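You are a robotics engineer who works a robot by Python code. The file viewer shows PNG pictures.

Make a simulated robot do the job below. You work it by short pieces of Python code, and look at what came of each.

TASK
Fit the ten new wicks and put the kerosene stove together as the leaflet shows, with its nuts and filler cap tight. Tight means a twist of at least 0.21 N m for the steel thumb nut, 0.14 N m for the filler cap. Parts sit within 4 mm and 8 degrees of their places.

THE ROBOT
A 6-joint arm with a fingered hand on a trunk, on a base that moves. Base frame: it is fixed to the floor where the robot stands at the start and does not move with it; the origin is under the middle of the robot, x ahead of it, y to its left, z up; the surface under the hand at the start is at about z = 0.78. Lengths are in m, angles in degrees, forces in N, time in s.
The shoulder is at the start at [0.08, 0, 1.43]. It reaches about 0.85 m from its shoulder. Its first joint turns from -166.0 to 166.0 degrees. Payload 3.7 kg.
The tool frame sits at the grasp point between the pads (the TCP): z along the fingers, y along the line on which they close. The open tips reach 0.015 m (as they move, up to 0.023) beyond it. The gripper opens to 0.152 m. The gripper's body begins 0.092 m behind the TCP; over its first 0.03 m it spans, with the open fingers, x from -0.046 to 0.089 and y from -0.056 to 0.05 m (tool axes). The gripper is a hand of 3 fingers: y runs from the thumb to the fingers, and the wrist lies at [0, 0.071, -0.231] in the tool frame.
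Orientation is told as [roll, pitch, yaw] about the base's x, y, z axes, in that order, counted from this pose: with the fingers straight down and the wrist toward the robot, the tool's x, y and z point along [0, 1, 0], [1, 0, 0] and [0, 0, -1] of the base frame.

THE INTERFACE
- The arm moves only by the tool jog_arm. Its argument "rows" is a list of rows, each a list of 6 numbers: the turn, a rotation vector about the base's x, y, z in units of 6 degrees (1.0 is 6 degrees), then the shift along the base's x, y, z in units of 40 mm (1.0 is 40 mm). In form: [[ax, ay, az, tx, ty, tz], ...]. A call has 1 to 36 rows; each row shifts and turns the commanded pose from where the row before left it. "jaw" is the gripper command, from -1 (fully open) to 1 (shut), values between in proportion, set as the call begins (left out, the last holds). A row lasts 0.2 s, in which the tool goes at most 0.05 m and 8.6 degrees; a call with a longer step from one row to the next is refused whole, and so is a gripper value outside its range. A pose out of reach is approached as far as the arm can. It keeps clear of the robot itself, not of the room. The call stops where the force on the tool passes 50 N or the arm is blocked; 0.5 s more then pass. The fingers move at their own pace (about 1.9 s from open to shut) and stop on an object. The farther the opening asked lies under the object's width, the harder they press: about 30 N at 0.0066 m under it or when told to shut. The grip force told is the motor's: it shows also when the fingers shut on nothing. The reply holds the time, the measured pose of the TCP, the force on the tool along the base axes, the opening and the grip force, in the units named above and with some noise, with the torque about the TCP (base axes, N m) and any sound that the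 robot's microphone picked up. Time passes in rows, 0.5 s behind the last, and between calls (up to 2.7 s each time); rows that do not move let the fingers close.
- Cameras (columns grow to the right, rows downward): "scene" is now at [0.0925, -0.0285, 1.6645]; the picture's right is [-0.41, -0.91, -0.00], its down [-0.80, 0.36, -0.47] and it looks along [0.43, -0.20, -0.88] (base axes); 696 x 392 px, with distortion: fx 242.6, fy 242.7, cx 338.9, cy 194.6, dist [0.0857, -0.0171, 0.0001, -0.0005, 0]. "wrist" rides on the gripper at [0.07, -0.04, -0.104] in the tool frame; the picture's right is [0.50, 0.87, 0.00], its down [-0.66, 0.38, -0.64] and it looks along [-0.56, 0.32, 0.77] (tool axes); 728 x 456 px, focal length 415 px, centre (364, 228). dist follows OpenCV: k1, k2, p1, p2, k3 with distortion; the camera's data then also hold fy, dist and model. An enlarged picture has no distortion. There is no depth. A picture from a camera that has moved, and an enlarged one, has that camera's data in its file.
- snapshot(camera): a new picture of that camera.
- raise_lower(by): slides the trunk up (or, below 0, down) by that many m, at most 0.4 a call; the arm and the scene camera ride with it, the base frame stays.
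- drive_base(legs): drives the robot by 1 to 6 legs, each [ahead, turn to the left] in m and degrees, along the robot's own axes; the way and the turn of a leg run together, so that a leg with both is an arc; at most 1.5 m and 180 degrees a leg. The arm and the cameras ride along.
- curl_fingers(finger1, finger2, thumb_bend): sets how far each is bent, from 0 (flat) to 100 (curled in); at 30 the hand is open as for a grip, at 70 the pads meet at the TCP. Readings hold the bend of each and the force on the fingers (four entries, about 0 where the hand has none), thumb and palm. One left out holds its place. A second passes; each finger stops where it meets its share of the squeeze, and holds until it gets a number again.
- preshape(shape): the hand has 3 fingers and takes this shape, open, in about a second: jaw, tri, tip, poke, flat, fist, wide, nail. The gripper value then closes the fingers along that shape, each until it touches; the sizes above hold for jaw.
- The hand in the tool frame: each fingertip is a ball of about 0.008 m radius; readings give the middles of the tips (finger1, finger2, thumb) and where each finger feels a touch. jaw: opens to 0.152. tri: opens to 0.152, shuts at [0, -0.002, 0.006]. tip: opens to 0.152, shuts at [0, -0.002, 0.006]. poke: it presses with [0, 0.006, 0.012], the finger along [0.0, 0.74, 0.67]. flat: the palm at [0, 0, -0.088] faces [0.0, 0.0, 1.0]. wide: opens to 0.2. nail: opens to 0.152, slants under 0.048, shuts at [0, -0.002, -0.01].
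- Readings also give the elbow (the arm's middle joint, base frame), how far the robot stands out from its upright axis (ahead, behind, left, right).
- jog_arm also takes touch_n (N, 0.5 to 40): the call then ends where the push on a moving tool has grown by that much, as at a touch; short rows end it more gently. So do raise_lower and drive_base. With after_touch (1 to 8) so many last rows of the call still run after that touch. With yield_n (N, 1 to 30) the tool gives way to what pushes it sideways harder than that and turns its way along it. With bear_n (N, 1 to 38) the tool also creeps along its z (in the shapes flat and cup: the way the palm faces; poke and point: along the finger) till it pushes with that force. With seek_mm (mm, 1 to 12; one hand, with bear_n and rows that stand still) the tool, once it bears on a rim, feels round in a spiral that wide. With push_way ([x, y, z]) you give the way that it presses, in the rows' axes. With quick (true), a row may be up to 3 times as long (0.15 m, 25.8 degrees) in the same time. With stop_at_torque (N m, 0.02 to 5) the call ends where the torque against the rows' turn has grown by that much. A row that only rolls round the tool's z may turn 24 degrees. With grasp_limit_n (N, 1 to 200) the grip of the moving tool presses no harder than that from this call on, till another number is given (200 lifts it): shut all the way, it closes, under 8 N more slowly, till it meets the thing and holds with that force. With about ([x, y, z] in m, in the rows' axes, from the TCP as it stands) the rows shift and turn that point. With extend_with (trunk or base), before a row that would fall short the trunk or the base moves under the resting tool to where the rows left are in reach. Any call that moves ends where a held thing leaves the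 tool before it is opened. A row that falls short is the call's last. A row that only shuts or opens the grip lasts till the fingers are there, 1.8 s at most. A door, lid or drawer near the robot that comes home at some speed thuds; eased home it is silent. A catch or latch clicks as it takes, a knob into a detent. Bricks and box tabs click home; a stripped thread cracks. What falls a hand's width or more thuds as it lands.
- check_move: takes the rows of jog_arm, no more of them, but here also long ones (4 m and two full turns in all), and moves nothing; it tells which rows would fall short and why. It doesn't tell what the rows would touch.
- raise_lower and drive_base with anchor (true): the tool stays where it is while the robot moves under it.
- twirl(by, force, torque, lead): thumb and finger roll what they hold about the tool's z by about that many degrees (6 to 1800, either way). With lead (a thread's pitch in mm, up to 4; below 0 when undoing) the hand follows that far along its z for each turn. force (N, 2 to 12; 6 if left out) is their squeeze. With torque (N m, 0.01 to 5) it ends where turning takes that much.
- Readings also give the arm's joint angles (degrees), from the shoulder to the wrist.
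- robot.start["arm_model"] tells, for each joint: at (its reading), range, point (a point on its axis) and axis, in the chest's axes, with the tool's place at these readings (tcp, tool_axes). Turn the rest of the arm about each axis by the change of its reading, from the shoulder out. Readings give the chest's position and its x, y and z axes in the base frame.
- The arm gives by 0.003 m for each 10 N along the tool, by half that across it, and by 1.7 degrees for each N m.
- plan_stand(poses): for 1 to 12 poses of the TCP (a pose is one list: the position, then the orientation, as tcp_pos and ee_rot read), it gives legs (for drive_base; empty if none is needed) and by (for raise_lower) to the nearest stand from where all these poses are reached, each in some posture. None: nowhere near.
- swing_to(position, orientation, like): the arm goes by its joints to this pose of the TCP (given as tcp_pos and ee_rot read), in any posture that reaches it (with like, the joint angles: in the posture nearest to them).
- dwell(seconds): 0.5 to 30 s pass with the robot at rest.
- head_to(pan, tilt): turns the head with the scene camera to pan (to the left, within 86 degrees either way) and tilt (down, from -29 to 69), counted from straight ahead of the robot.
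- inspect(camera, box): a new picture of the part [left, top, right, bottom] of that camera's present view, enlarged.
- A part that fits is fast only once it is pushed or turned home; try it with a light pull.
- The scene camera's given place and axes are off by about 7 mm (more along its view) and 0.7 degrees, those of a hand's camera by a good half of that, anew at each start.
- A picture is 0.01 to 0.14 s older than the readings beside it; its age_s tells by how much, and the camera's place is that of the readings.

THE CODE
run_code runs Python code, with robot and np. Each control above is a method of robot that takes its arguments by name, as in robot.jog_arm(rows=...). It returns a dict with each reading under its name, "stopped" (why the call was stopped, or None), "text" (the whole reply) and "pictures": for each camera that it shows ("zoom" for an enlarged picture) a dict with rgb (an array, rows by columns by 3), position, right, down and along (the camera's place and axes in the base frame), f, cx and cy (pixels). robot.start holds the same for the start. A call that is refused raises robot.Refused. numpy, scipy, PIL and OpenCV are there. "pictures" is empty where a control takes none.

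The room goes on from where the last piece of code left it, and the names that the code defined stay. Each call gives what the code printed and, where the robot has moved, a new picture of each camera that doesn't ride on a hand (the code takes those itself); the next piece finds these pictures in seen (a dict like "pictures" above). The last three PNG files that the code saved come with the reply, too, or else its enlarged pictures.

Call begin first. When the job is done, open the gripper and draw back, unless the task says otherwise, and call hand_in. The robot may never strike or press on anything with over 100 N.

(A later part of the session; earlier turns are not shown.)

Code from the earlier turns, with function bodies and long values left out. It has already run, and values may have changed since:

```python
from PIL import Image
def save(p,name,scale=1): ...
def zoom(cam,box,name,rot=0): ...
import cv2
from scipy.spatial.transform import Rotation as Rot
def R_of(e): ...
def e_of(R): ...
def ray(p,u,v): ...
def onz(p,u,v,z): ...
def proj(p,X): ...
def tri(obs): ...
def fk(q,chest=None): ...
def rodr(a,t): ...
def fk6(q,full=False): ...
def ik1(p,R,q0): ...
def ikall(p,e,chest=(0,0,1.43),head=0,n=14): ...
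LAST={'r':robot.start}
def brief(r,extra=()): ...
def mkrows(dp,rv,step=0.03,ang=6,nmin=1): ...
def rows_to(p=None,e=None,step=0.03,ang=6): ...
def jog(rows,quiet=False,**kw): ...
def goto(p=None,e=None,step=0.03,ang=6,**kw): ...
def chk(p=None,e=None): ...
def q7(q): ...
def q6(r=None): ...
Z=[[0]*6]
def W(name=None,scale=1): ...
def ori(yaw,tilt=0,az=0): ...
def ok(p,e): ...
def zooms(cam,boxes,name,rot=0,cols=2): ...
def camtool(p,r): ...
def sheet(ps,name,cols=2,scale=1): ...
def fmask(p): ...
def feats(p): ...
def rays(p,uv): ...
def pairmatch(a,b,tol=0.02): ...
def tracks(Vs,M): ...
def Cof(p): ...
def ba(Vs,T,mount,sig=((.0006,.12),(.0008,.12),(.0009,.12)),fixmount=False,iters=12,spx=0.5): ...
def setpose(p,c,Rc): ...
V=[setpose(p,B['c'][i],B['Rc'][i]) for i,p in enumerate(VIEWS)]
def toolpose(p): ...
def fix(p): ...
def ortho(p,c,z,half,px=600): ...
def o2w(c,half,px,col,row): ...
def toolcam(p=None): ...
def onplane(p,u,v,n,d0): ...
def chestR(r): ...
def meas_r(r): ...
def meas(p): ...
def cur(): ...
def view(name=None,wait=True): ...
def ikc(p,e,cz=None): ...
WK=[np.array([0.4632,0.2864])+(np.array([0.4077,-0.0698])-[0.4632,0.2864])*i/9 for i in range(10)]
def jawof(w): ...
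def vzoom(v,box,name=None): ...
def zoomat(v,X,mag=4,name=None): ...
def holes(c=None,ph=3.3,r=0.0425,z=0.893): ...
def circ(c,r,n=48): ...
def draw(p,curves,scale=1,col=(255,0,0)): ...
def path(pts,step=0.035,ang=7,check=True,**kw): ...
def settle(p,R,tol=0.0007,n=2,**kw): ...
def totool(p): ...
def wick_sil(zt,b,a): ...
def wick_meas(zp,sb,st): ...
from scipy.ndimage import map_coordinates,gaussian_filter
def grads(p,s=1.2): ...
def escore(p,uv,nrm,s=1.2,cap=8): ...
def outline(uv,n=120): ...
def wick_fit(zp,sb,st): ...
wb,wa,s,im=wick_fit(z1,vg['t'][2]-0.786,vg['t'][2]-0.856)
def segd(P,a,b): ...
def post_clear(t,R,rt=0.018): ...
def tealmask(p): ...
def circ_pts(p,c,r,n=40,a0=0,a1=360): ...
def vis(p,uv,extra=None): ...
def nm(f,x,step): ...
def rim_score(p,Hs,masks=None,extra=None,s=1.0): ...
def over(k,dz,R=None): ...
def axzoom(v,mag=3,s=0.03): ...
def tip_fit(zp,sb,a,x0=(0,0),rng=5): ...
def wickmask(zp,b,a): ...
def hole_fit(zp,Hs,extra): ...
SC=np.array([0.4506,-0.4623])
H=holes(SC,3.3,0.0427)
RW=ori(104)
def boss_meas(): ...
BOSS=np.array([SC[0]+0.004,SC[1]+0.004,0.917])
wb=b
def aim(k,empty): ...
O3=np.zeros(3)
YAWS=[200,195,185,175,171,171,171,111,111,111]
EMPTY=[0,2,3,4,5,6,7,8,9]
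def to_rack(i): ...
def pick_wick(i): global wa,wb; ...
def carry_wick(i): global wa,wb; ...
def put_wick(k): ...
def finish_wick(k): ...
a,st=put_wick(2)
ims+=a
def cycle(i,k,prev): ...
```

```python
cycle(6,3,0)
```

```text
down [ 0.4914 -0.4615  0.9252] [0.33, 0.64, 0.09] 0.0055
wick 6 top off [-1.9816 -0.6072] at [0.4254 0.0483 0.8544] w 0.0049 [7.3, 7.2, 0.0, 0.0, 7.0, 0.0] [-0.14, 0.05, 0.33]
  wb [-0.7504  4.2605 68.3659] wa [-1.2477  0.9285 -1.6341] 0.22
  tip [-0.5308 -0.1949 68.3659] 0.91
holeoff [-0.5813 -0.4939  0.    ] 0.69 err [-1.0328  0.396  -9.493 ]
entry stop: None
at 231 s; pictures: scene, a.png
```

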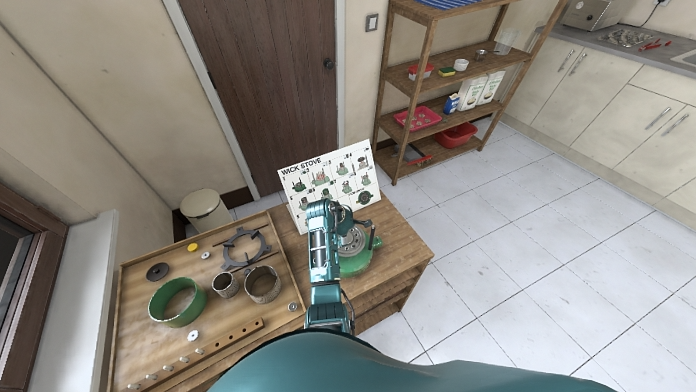

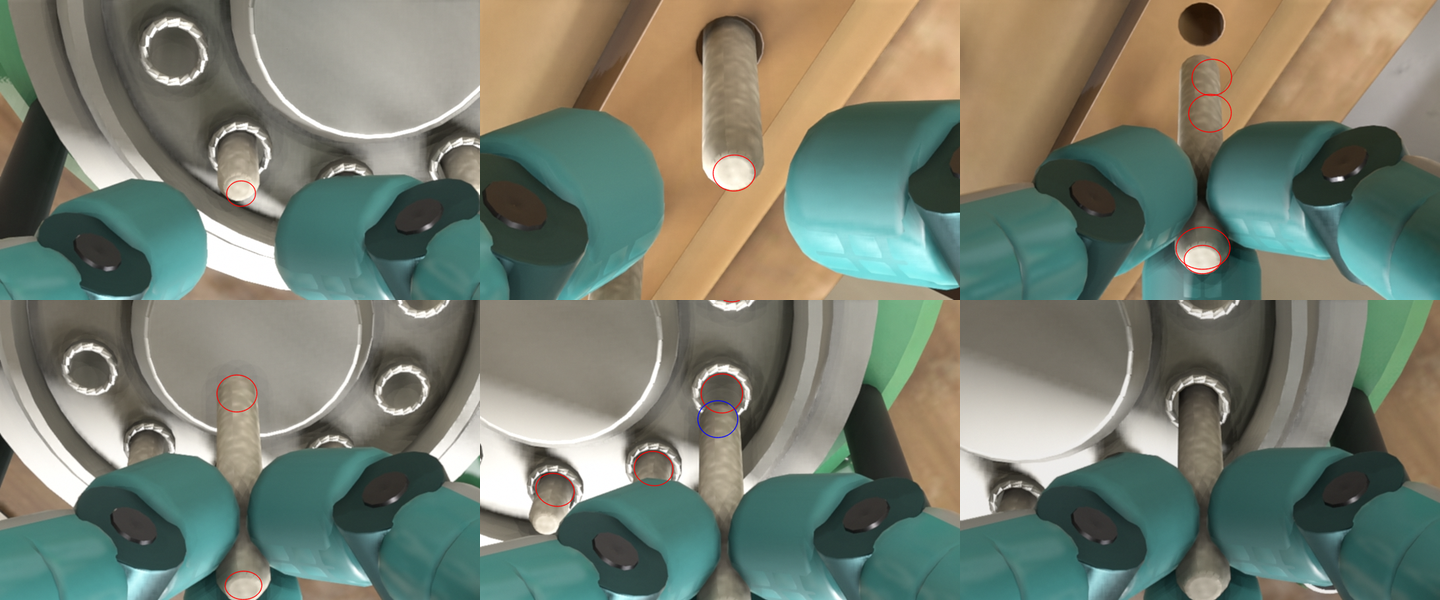

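```python
_pick=pick_wick
def pick_wick2(i):
    global wb,wa
    ims=_pick(i)
    if np.linalg.norm(wb[:2]-[-.001,.0005])>0.0025: wb=np.array([-.001,.0005,wb[2]])
    if np.linalg.norm(wa[:2]-[-.001,.001])>0.002: wa=np.array([-.001,.001,wa[2]])
    return ims
pick_wick=pick_wick2
cycle(5,9,3)
```

```text
down [ 0.433  -0.4236  0.9238] [0.39, 0.14, -0.05] 0.0054
wick 5 top off [-1.9657 -0.7395] at [0.432  0.0887 0.8549] w 0.0042 [5.6, 4.6, 0.0, 0.1, 5.6, 0.1] [0.21, -0.04, 0.34]
  wb [ 0.4593  4.3318 68.9088] wa [-2.2384  0.9905 -1.0912] 0.23
  tip [-0.9995  0.3278 68.9088] 0.92
holeoff [-1.0428  0.2398  0.    ] 0.7 err [-0.6459  0.0052 -8.568 ]
entry stop: None
at 261 s; pictures: scene, a.png
```

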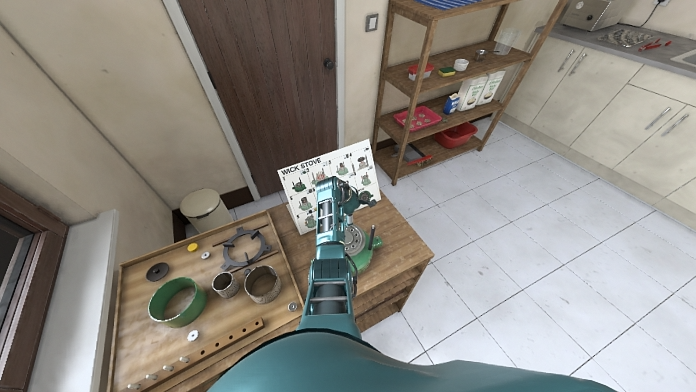

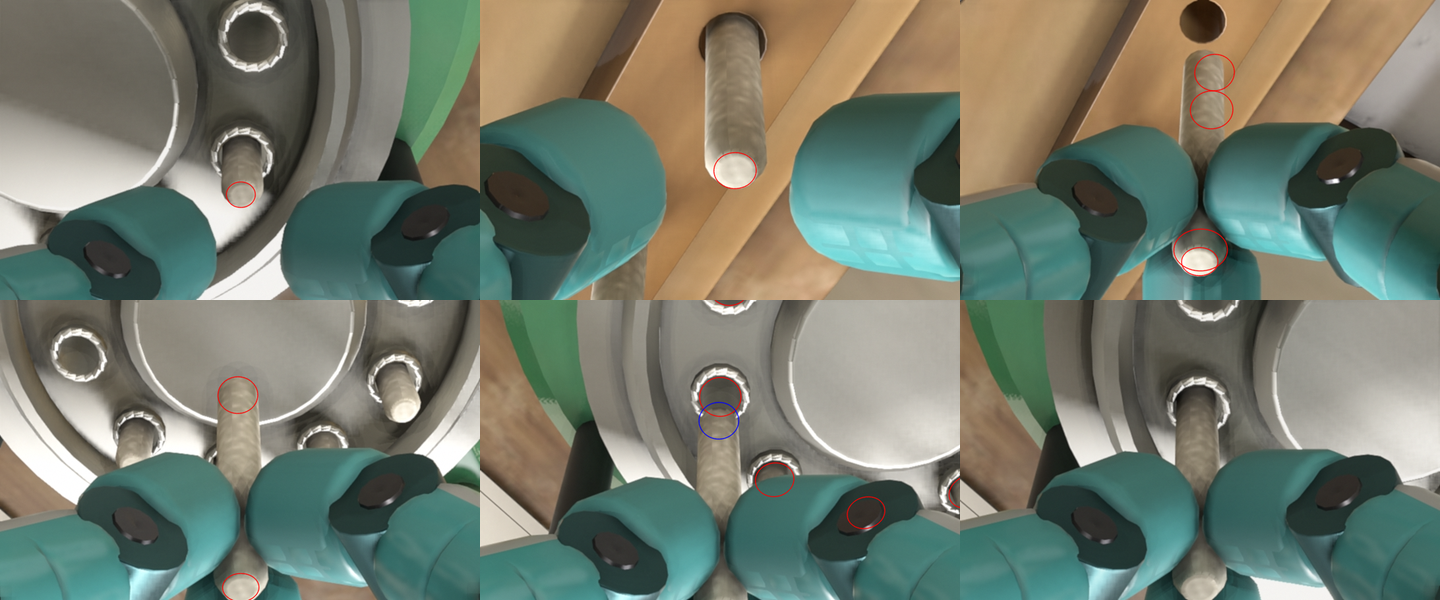

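```python
for i in range(5): WK[i]=WK[i]+[-0.0008,0]
cycle(4,4,9)
```

```text
down [ 0.4835 -0.4871  0.9236] [-0.19, -0.1, -0.02] 0.0051
wick 4 top off [-0.2748 -1.1452] at [0.4367 0.1265 0.8548] w 0.0062 [7.1, 6.9, 0.0, 0.1, 6.7, 0.1] [-0.16, -0.04, -0.15]
  wb [ 0.6055  3.5523 68.8033] wa [-1.2981  1.2969 -1.1967] 0.2
  tip [ 0.7232 -0.7449 68.8033] 0.9
holeoff [0.3718 0.3449 0.    ] 0.71 err [ 0.279  -0.3223 -8.7459]
entry stop: None
at 292 s; pictures: scene, a.png
```

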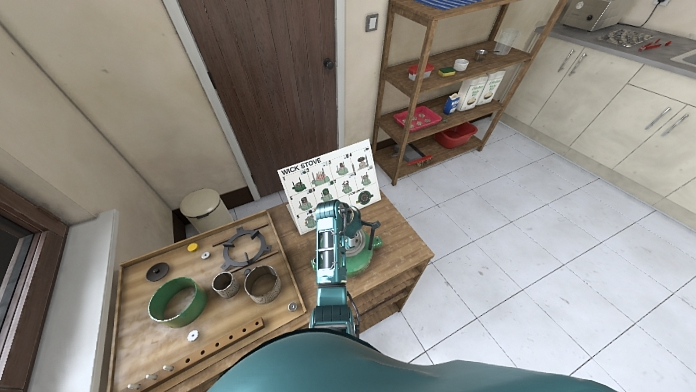

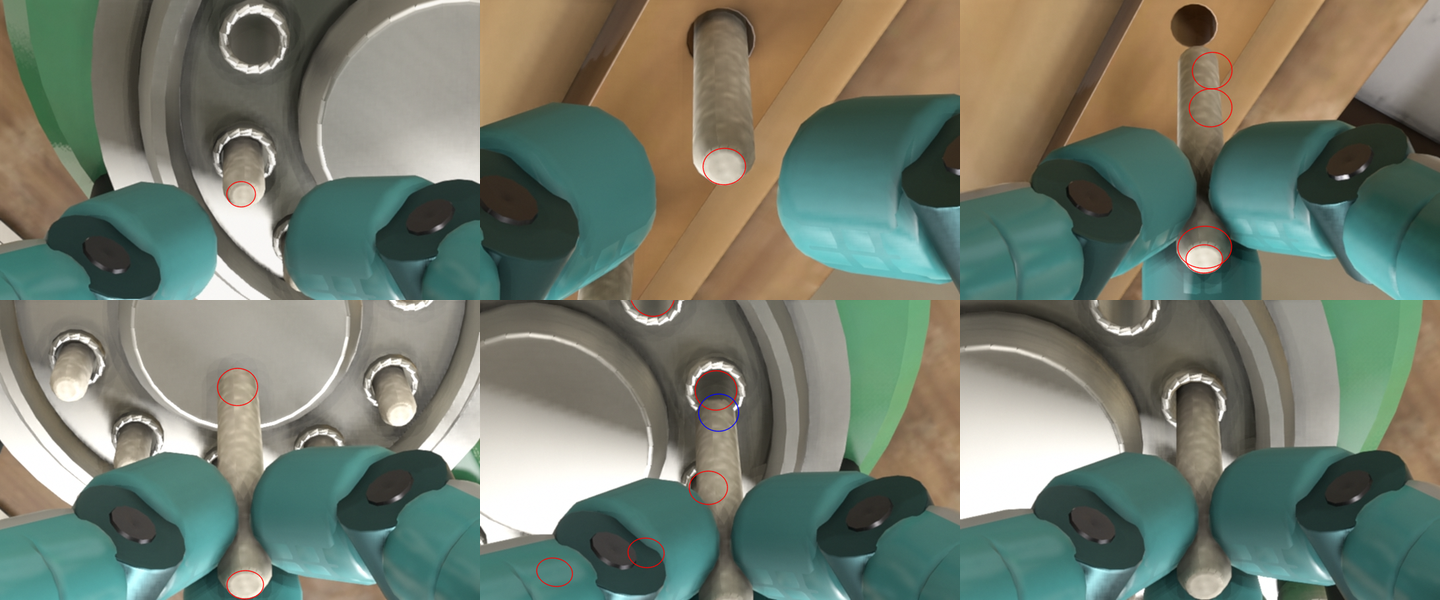

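```python
cycle(3,8,4)
```

```text
down [ 0.414  -0.4412  0.9227] [-0.21, 0.23, 0.08] 0.0058
wick 3 top off [-0.1837 -1.5546] at [0.4438 0.167  0.8533] w 0.0043 [6.5, 6.0, 0.0, 0.0, 6.6, 0.0] [-0.05, 0.04, 0.37]
  wb [ 1.4202  4.0413 67.2976] wa [ 0.2511  0.8799 -2.7024] 0.2
  tip [ 0.1094 -1.1232 67.2976] 0.94
holeoff [-1.0182 -0.5884  0.    ] 0.65 err [-1.0597 -0.0296 -7.8991]
entry stop: None
at 322 s; pictures: scene, a.png
```

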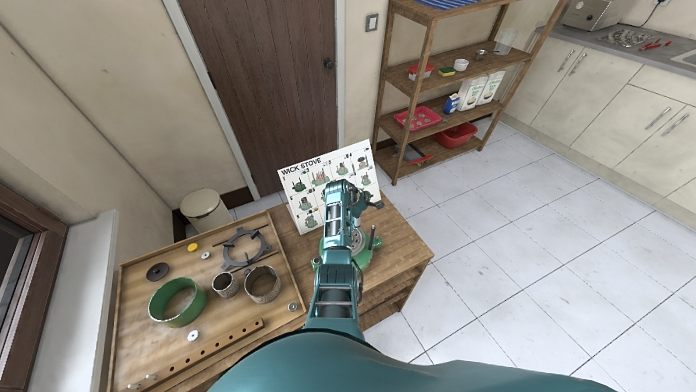

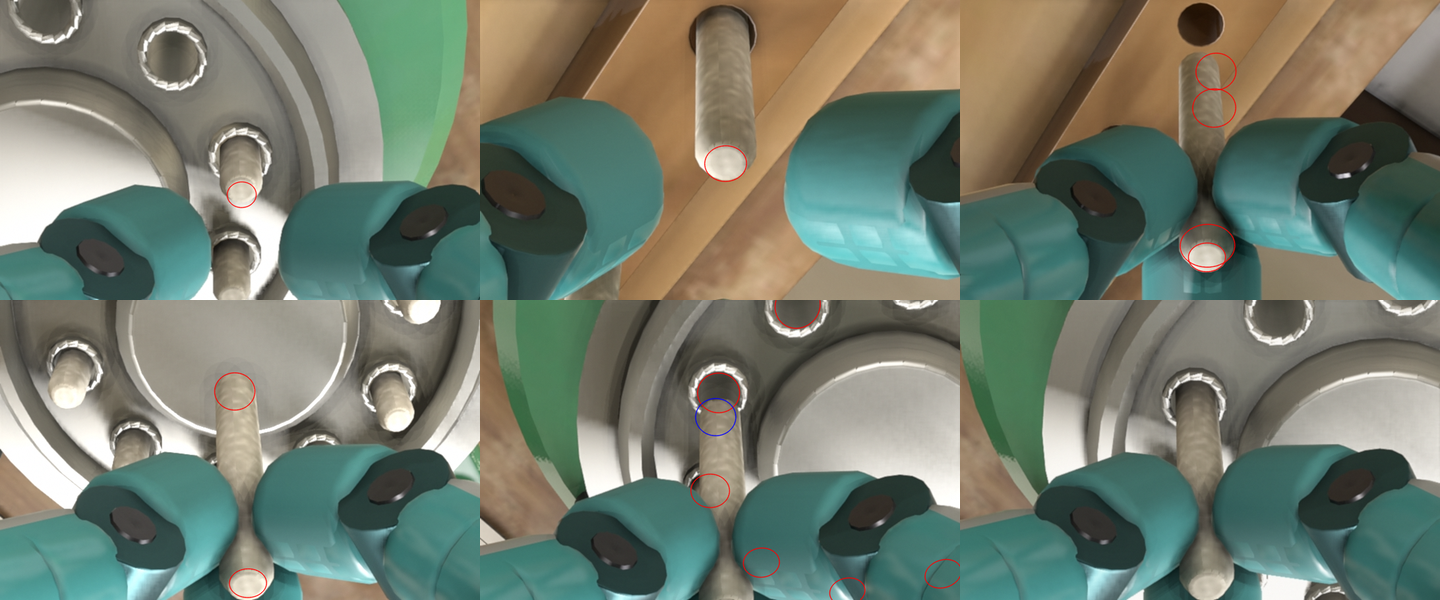

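```python
cycle(2,5,8)
```

```text
down [ 0.466  -0.5029  0.9258] [-0.08, 0.09, 0.04] 0.005
wick 2 top off [ 0.2388 -1.3988] at [0.4505 0.2054 0.8537] w 0.0057 [7.2, 7.1, 0.1, 0.1, 6.9, 0.1] [0.07, 0.02, 0.06]
  wb [ 2.2251  4.8459 67.727 ] wa [-1.2948  1.2018 -2.273 ] 0.19
  tip [ 0.005  -0.2803 67.727 ] 0.92
holeoff [ 0.6232 -0.6233  0.    ] 0.61 err [ 0.8049 -0.6252 -9.348 ]
entry stop: None
at 353 s; pictures: scene, a.png
```

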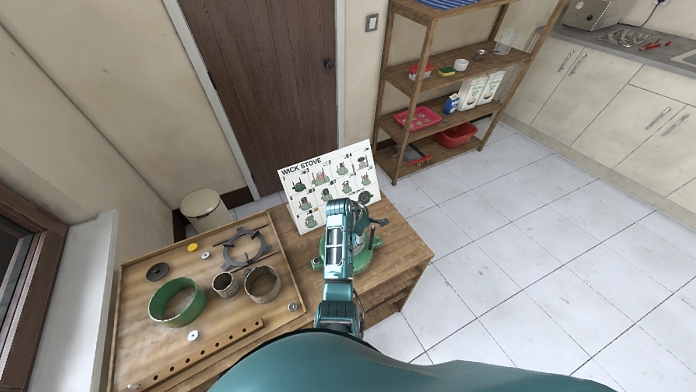

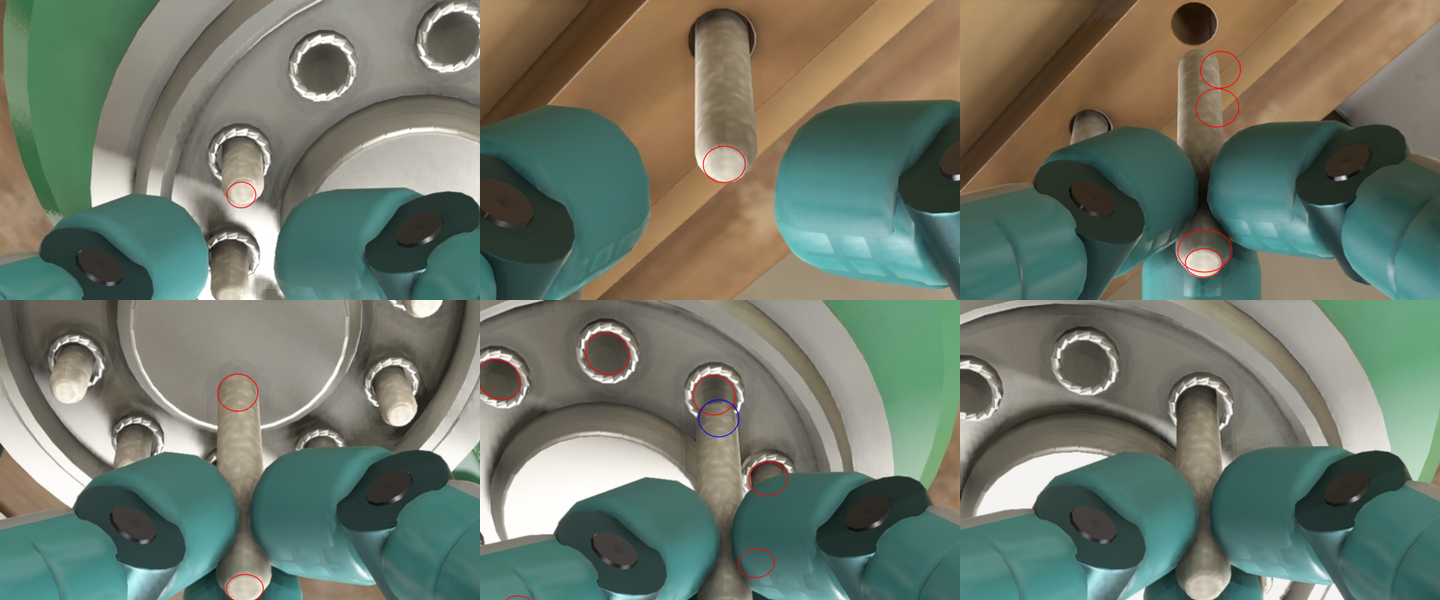

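```python
cycle(1,7,5)
```

```text
down [ 0.4068 -0.467   0.923 ] [0.43, 0.22, 0.38] 0.0056
wick 1 top off [-0.2846 -2.8105] at [0.4561 0.2467 0.854 ] w 0.005 [7.4, 6.4, 0.0, 0.0, 6.9, 0.0] [0.08, 0.06, 0.24]
  wb [ 0.7898  5.2183 67.9942] wa [-1.5623  0.8999 -2.0058] 0.19
  tip [-0.6909  0.4067 67.9942] 0.94
holeoff [-0.9091  0.4154  0.    ] 0.69 err [-0.7538  0.8769 -8.1431]
entry stop: None
at 388 s; pictures: scene, a.png
```

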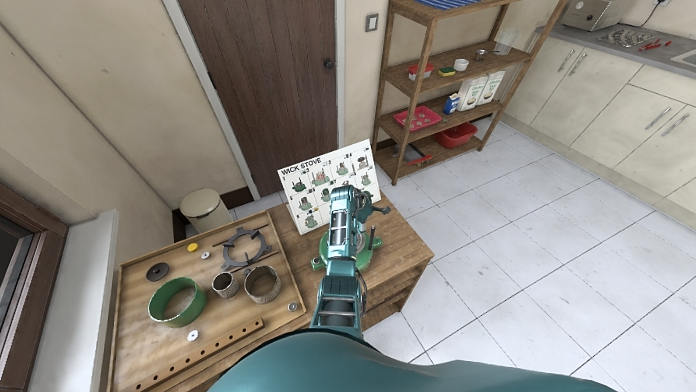

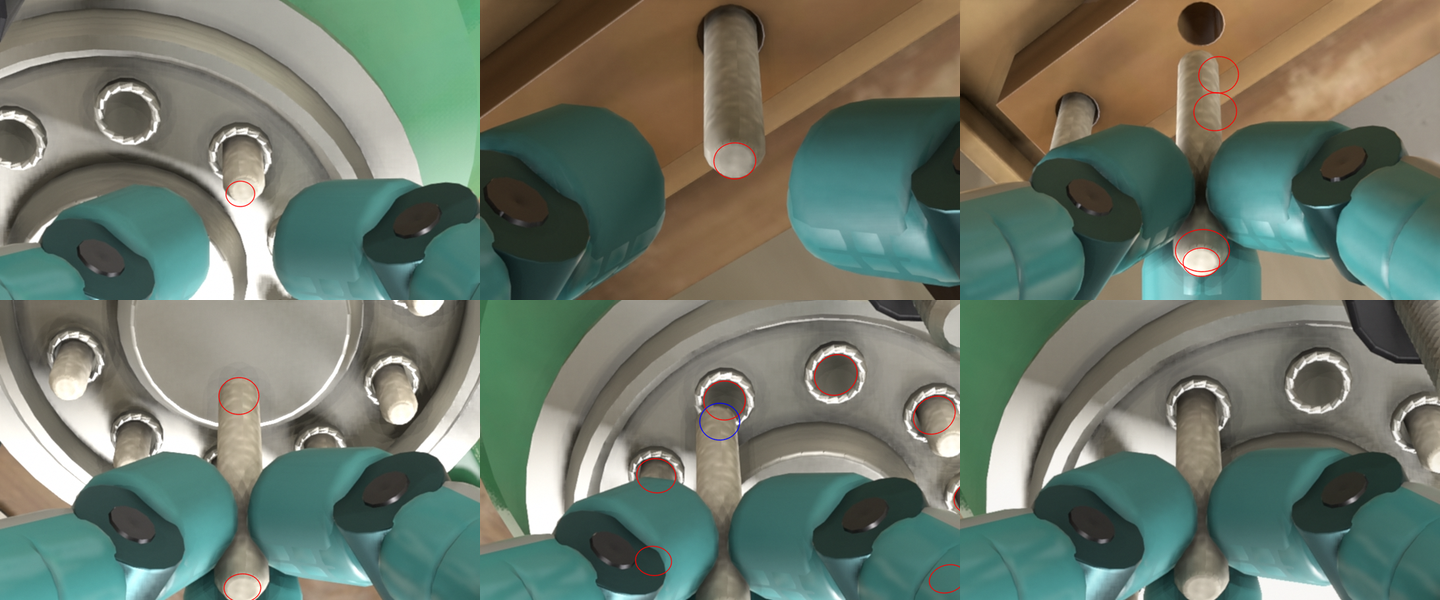

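```python
ims=finish_wick(7)
try:
    to_rack(0);ims+=pick_wick(0)
    RW=ori(92)
    a,s=carry_wick(0);ims+=a;assert s>0.8
    a,st=put_wick(6);ims+=a;print(st)
finally: sheet(ims,'a.png',cols=3,scale=0.66)
```

```text
down [ 0.4377 -0.5036  0.9241] [0.15, 0.06, 0.04] 0.0041
wick 0 top off [-1.0069 -1.5153] at [0.4611 0.2853 0.8541] w 0.0038 [8.5, 7.8, 0.0, 0.0, 7.9, 0.1] [-0.04, 0.08, 0.23]
  wb [-2.6296  7.2751 68.0905] wa [-1.9731  0.6333 -1.9095] 0.2
  tip [-1.7701 -0.3003 68.0905] 0.93
holeoff [-0.3656 -0.2096  0.    ] 0.75 err [ 0.0284  0.0258 -9.0477]
None
at 422 s; pictures: scene, a.png
```

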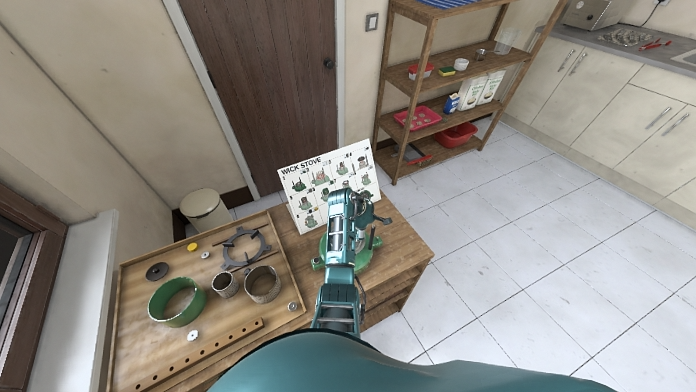

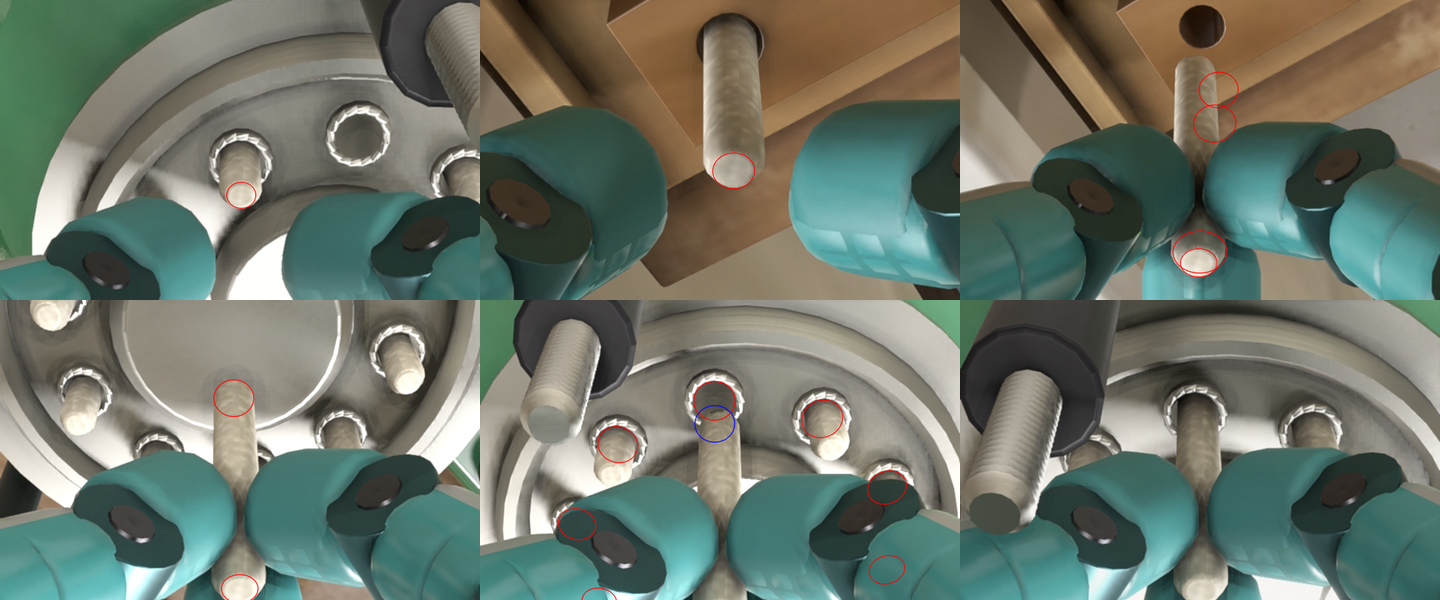

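```python
ims=finish_wick(6)
p=cur()[0]
path([([*p[:2],1.04],RW)],jaw=-1,quiet=True) if False else path([([*p[:2],1.045],RW)],quiet=True)
robot.preshape(shape='wide')
SV=[]
for P,E in [([0.39,-0.45,1.045],ori(75,0)),([0.40,-0.52,1.045],ori(120,0))]:
    path([(P,E)],quiet=True);v=view();SV.append(v)
    z=zoomat(v,[*SC,0.90],2.4);ims.append(draw(z,[circ([*h[:2],0.909],0.003) for h in H]))
sheet(ims[1:]+[SV[0],SV[1]],'a.png')
```

```text
down [ 0.4159 -0.491   0.9237] [-0.11, 0.28, 0.14] 0.0048
at 435 s; pictures: scene, a.png
```

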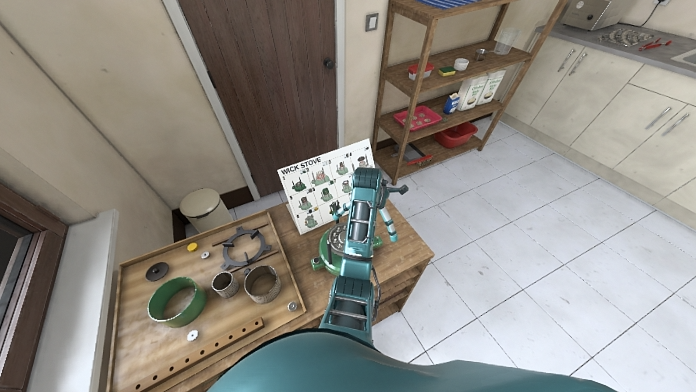

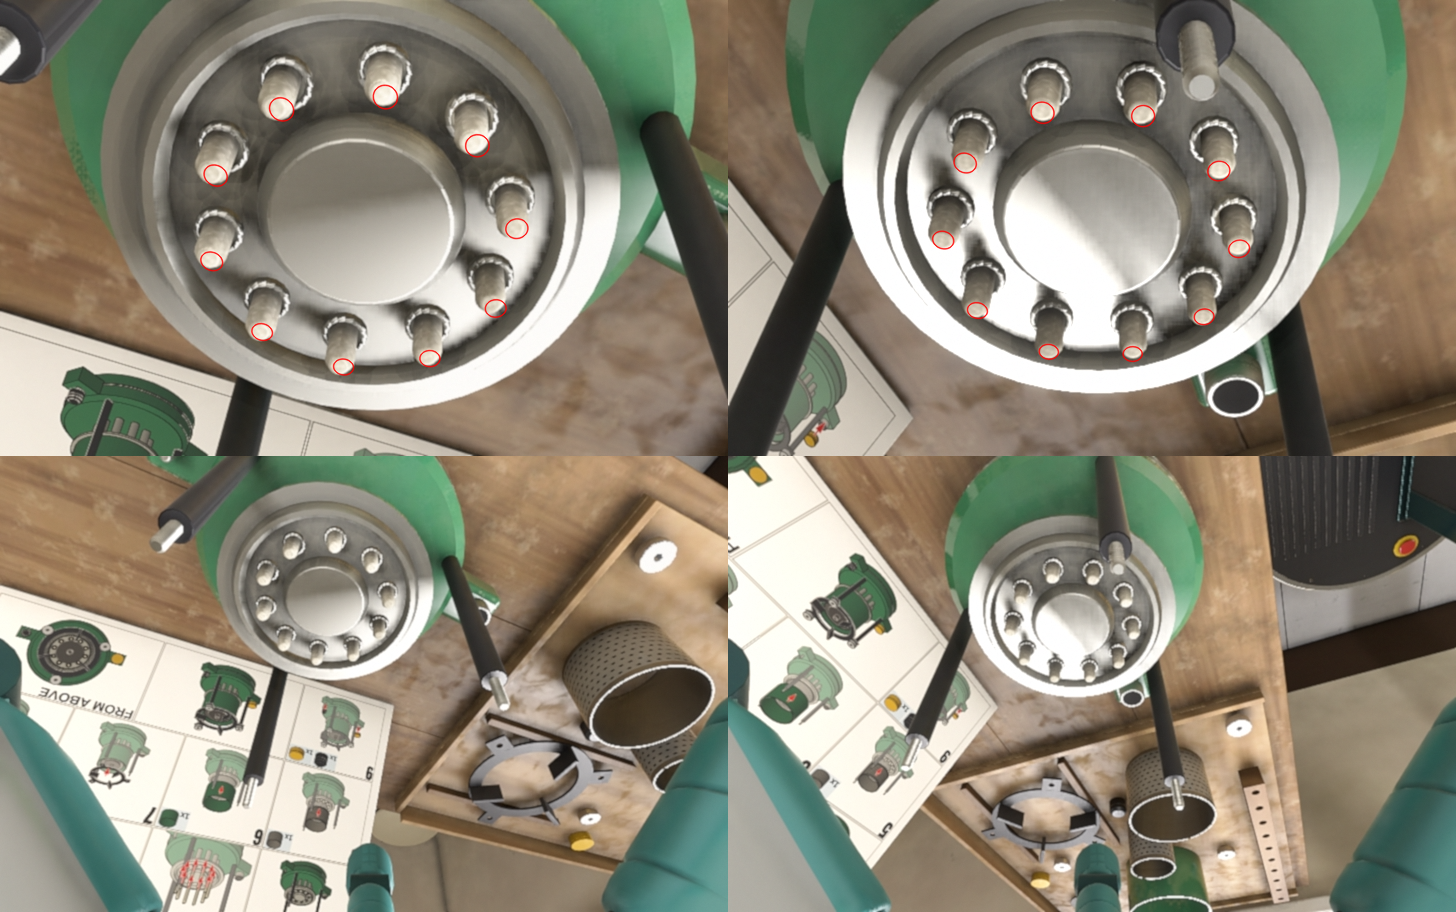

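```python
def ridge(p,s):
    key=('r',s)
    if key not in p:
        g=cv2.cvtColor(p['rgb'],cv2.COLOR_RGB2GRAY).astype(np.float32);p[key]=gaussian_filter(g,s)-gaussian_filter(g,s*2.5)
    return p[key]
def rimfit(ps,x0,steps=(4,2,1),free=(0,1,2,3)):
    x=np.array(x0,float)*1000;free=list(free)
    def f(y,s):
        xx=x.copy();xx[free]=y;t=0
        for p in ps:
            uv=proj(p,circ(xx[:3]/1000,xx[3]/1000,120));g=vis(p,uv) if False else (uv[:,0]>1)&(uv[:,0]<p['rgb'].shape[1]-1)&(uv[:,1]>1)&(uv[:,1]<p['rgb'].shape[0]-1)
            t+=np.sum(np.tanh(map_coordinates(ridge(p,s),[uv[g,1]-.5,uv[g,0]-.5],order=1)*s/30))/120
        return -t
    for s in steps: x[free]=nm(lambda y:f(y,s),x[free],s*0.7)
    return x/1000,-f(x[free],steps[-1])/len(ps)
ci,_=tri([(V[6],478,288),(V[7],335,312),(V[8],98,208),(V[11],351,145),(V[12],602,117)]);print(ci)
co,_=tri([(V[6],409,215),(V[7],279,190),(V[3],517,389),(V[2],525,339)]);print(co)
cg,_=tri([(V[6],576,331),(V[8],203,338),(V[10],193,174),(V[11],461,276),(V[13],566,160)]);print(cg)
INN,s=rimfit([V[i] for i in (6,7,8,11,12)],[*ci,0.031]);print(INN,s)
OUT,s=rimfit([V[i] for i in (2,3,6,7,8)]+[SV[0]],[*co,0.051]);print(OUT,s)
GRN,s=rimfit([V[i] for i in (6,7,8,10,11,13)],[*cg,0.065]);print(GRN,s)
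sheet([draw(V[i],[circ([*c[:2],zz],c[3]) for c in (INN,OUT,GRN) for zz in (c[2],0.786)]) for i in (6,7,11,13)],'a.png')
```

```text
[ 0.5805 -0.0353  0.862 ]
[ 0.5039 -0.1414  0.8593]
[0.609  0.0979 0.8725]
[ 0.5836 -0.0332  0.8622  0.0315] 0.9163898
[ 0.5072 -0.1389  0.8617  0.0534] 0.79640967
[0.6197 0.1069 0.8706 0.0661] 0.6979334
at 435 s; pictures: a.png
```

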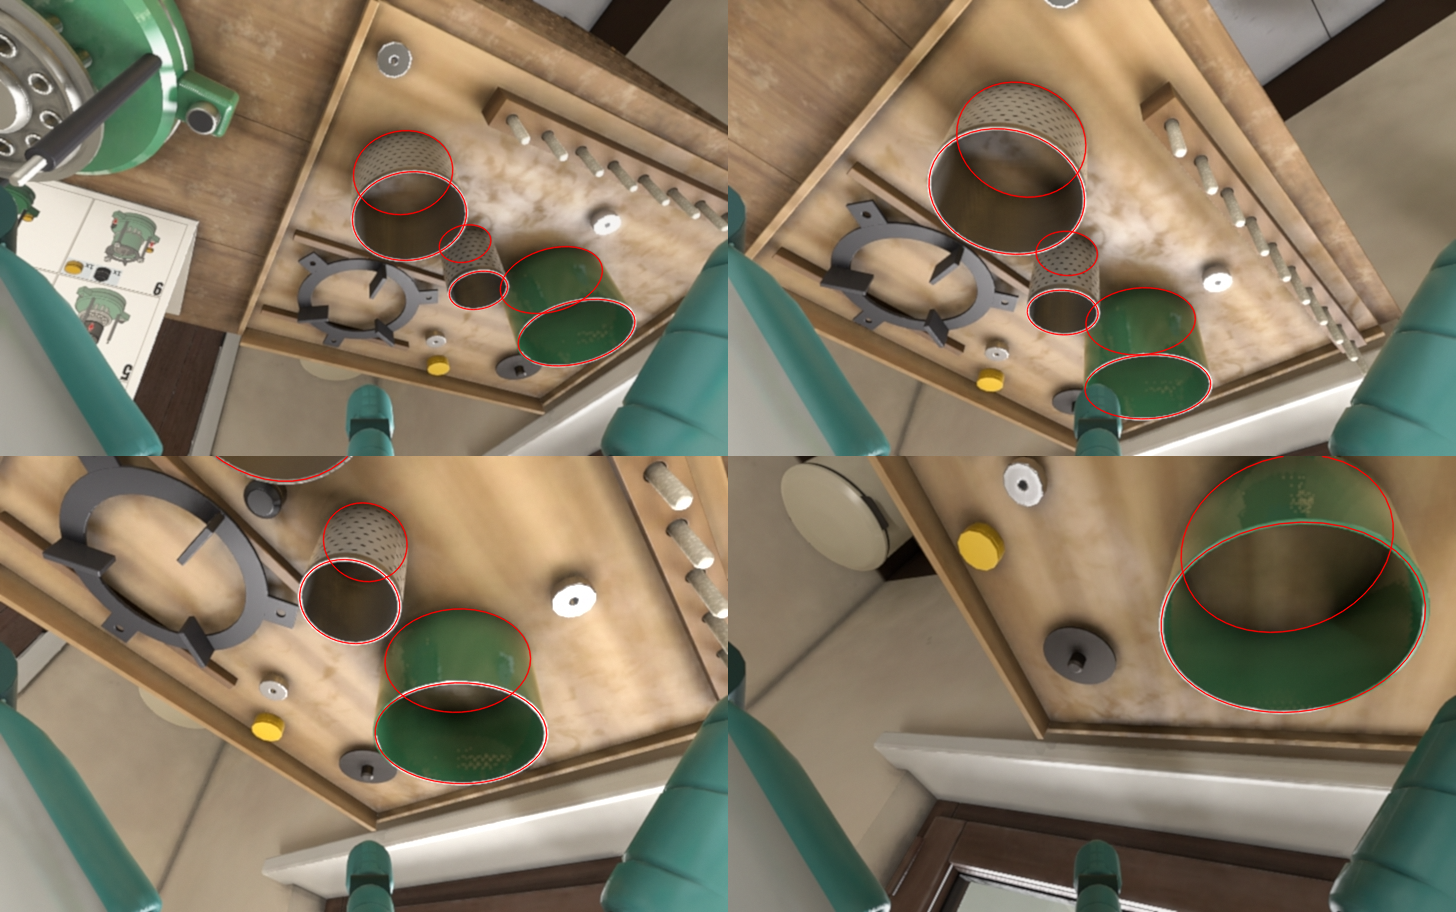

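```python
robot.preshape(shape='tip');LAST['r']=robot.dwell(seconds=0.5)
RI=ori(150)
path([([0.42,-0.45,1.06],ori(112)),([0.49,-0.30,1.06],ori(118)),([0.55,-0.10,1.02],ori(145)),([*INN[:2],0.99],RI)],jaw=jawof(0.086),quiet=True)
brief(robot.raise_lower(by=-0.07),['chest position'])
settle([*INN[:2],0.90],RI) if False else path([([*INN[:2],0.895],RI)],step=0.015)
v=view();x,s=rimfit([v],INN,free=(0,1),steps=(3,1.5));print(x,s,v['t'])
Image.fromarray(draw(v,[circ([*x[:2],zz],x[3]) for zz in (x[2],0.786)],2)).save('a.png')
```

```text
t=442.4 pos=[ 0.5847 -0.0316  0.9202] rot=[-0.2, 0.1, 150.4] F=[0.5, 0.6, 0.2] T=[0.01, 0.01, 0.03] w=0.0856 g=0.1 q=[-27.4, 35.2, 0.0, 71.0, -28.7, -77.9, -133.9] stop=None chest position=[-0.0203, -0.1285, 1.3706]
t=443.6 pos=[ 0.5831 -0.0345  0.8933] rot=[-0.1, -0.1, 149.8] F=[0.6, -0.5, 0.0] T=[-0.04, 0.01, 0.02] w=0.0856 g=0.1 q=[-27.2, 34.4, 0.0, 66.9, -29.4, -73.9, -131.2] stop=None
[ 0.582  -0.0282  0.8622  0.0315] 0.004255025 [ 0.5836 -0.0341  0.8944]
at 444 s; pictures: scene, a.png
```

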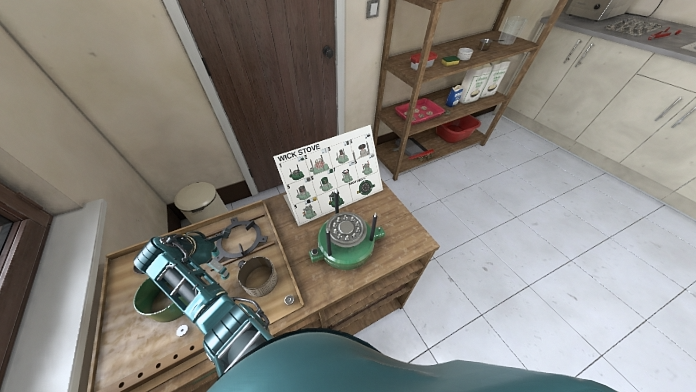

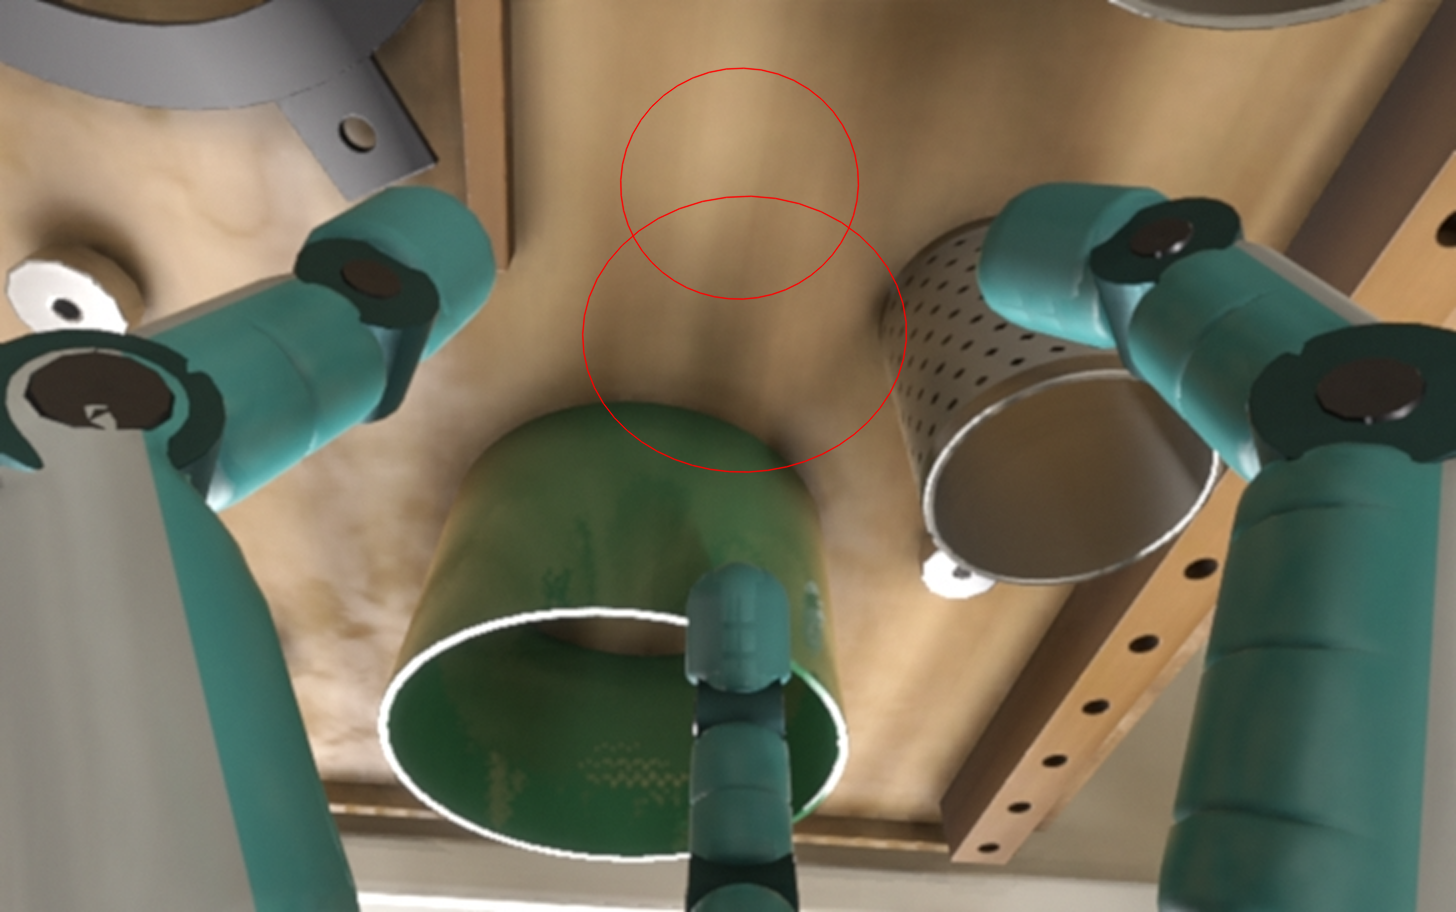

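```python
print(LAST['r']['text'])
c0=onz(v,536,238,0.862);x,s=rimfit([v],[*c0,0.0315],free=(0,1),steps=(4,2,1.2));print(x,s)
NUTS=np.array([[0.7652,-0.004,0.80],[0.5033,0.1041,0.80],[0.3889,-0.1866,0.80]])
cv=[circ([*c[:2],zz],c[3]) for c in (x,OUT,GRN) for zz in (c[2],0.786)]+[circ(n,0.0135) for n in NUTS]
sheet([draw(v,cv),draw(SV[1],[circ([*c[:2],c[2]],c[3]) for c in (INN,OUT,GRN)])],'a.png')
```

```text
time: 444.1
tcp_pos: [0.5833, -0.0343, 0.8935]
ee_rot: [-0.1, 0.0, 149.8]
contact_force: [-0.7, 0.3, 0.0]
mean force: [-0.02, 0.07, 0.49]
torque: [-0.01, -0.01, 0.0]
gripper_width: 0.0856
grasp_force: 0.1
shape: tip
bend: [48.0, 48.0, 47.0]
finger forces: [0.1, 0.0, 0.0, 0.0, 0.0, 0.0]
fingertips: [[0.0437, 0.0256, 0.0059], [-0.044, 0.0249, 0.0054], [0.0001, -0.0517, 0.0058]]
joint angles: [-27.3, 34.4, 0.0, 66.9, -29.4, -73.9, -131.2]
elbow: [0.2698, -0.0776, 1.1054]
trunk travel left (down, up): [-0.731, 0.109]
robot x, y, heading: [-0.0199, -0.1286, -10.0]
stands out: [0.659, 0.268, 0.304, 0.304]
chest position: [-0.0204, -0.1285, 1.3706]
chest axes: [[0.9846, -0.1748, 0.0], [0.1748, 0.9846, -0.0001], [0.0, 0.0001, 1.0]]
head pan, tilt: [-25.1, 50.0]
[0.5091 0.0097 0.862  0.0315] 0.57516545
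at 444 s; pictures: a.png
```

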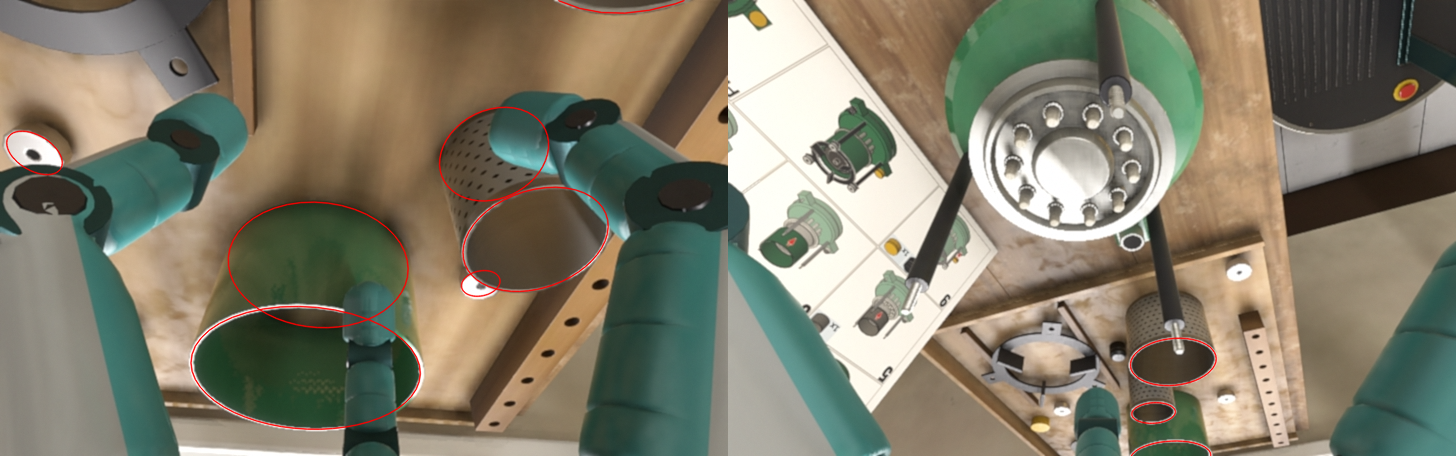

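```python
INN=np.array([0.5091,0.0097,0.862,0.0315])
path([([*INN[:2],0.90],RI)],step=0.02,quiet=True)
v=view();x,s=rimfit([v],INN,free=(0,1),steps=(3,1.5));print(x,s,v['t'])
Image.fromarray(draw(v,[circ([*x[:2],zz],x[3]) for zz in (x[2],0.786)],2)).save('a.png')
```

```text
[0.5088 0.0103 0.862  0.0315] 0.8321209 [0.5096 0.0103 0.9001]
at 446 s; pictures: scene, a.png
```

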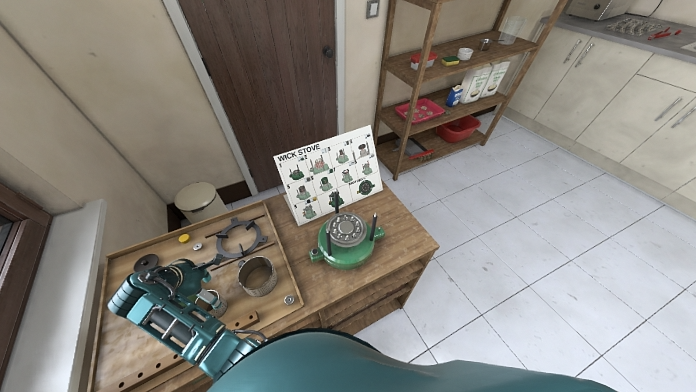

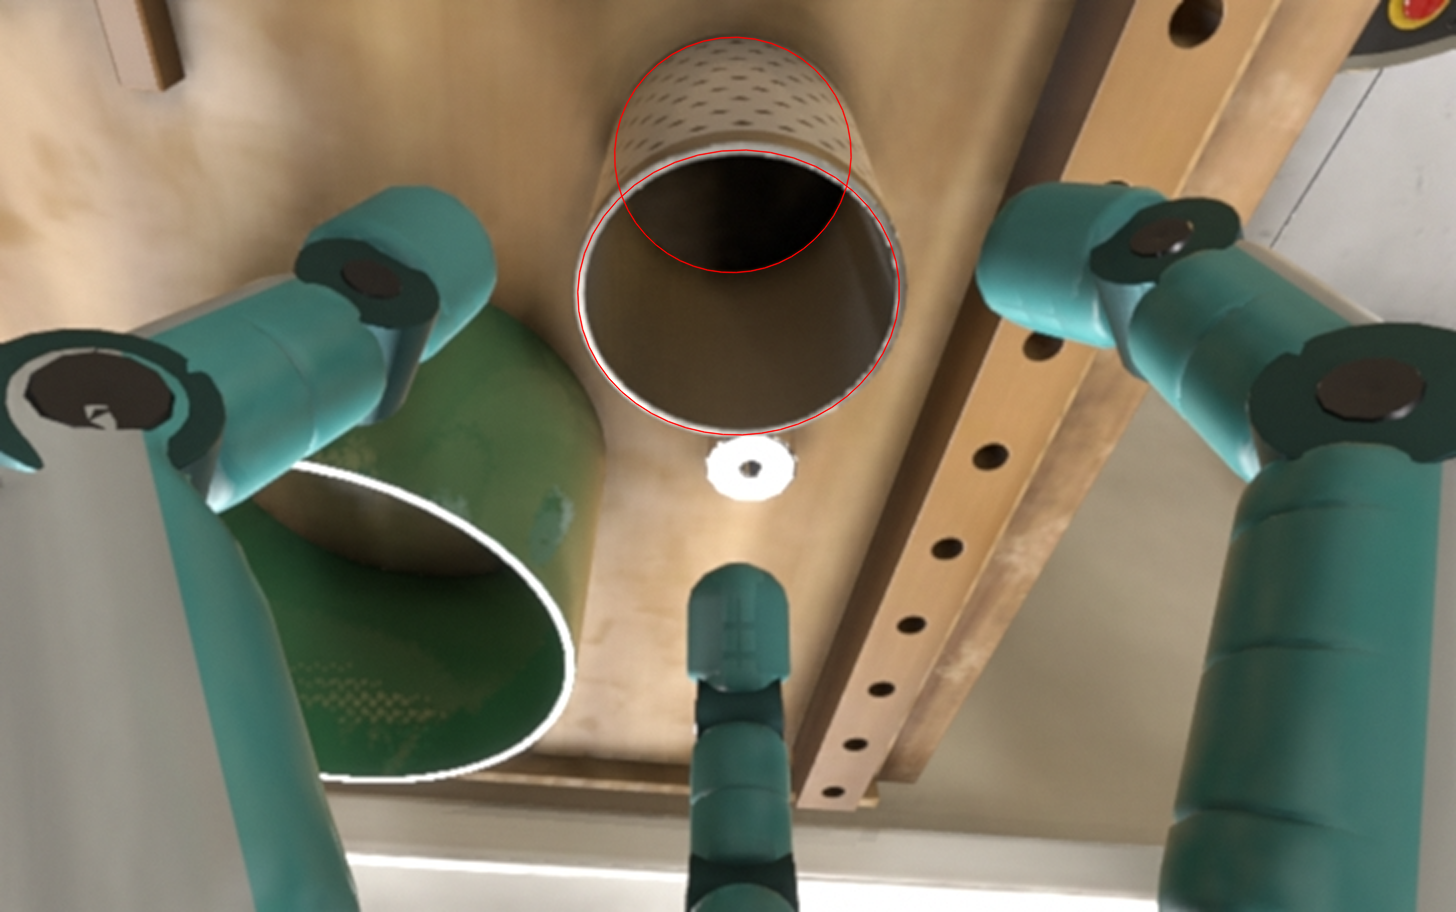

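```python
def rel(d,rv=O3,step=0.01,**kw): return jog(mkrows(np.array(d,float),np.array(rv,float),step),**kw)
def rvto(R,v): return Rot.from_matrix(R@v['R'].T).as_rotvec()
d=np.r_[x[:2],0.852]-v['t']
r=rel(d,rvto(RI,v),0.008,touch_n=4);assert not r['stopped']
r=brief(jog(Z*4,jaw=1,grasp_limit_n=10,quiet=True),['finger forces','fingertips','mean force'])
vg=view(wait=False);print(vg['t'])
r=rel([0,0,0.03],step=0.008);print(robot.dwell(seconds=1)['mean force'])
v=view();
def held_fit(v,c0,r,H_,ro):
    vt=totool(v);x,s=rimfit([vt],[*c0,r],free=(0,1),steps=(3,1.5))
    return x,s
sT=vg['t'][2]-0.862;sB=vg['t'][2]-0.786
xt,s=held_fit(v,[0,0,sT],0.0315,0.076,0.0325);print(xt,s)
Image.fromarray(draw(totool(v),[circ(xt[:3],xt[3]),circ([*xt[:2],sB],0.0325),circ([*xt[:2],sB],0.0305)],2)).save('a.png')
```

```text
t=448.4 pos=[0.5087 0.0104 0.8509] rot=[0.0, 0.0, 150.1] F=[-0.1, 0.4, 0.2] T=[0.01, 0.01, -0.01] w=0.0856 g=0.1 q=[-35.8, 23.5, 0.0, 76.6, -33.0, -77.2, -123.4] stop=None
t=450.1 pos=[0.5084 0.0102 0.8507] rot=[0.1, 0.0, 150.1] F=[-1.1, 0.6, -0.9] T=[0.03, 0.01, 0.03] w=0.0593 g=10.2 q=[-35.8, 23.4, 0.0, 76.6, -33.0, -77.2, -123.4] stop=None finger forces=[8.8, 8.8, 0.1, 0.0, 8.5, 0.0] fingertips=[[0.0335, 0.019, 0.0065], [-0.0331, 0.0186, 0.0065], [0.0, -0.0367, 0.0058]] mean force=[0.1, -0.19, 0.08]
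[0.5084 0.0096 0.851 ]
t=451.4 pos=[0.5093 0.0103 0.882 ] rot=[0.0, 0.0, 150.1] F=[0.5, 0.6, 0.8] T=[0.0, 0.03, 0.01] w=0.0593 g=9.8 q=[-35.8, 23.9, 0.0, 82.4, -32.4, -82.4, -126.9] stop=None
[-0.11, 0.03, -0.58]
[-0.0005  0.0007 -0.011   0.0315] 0.9051462
at 453 s; pictures: scene, a.png
```

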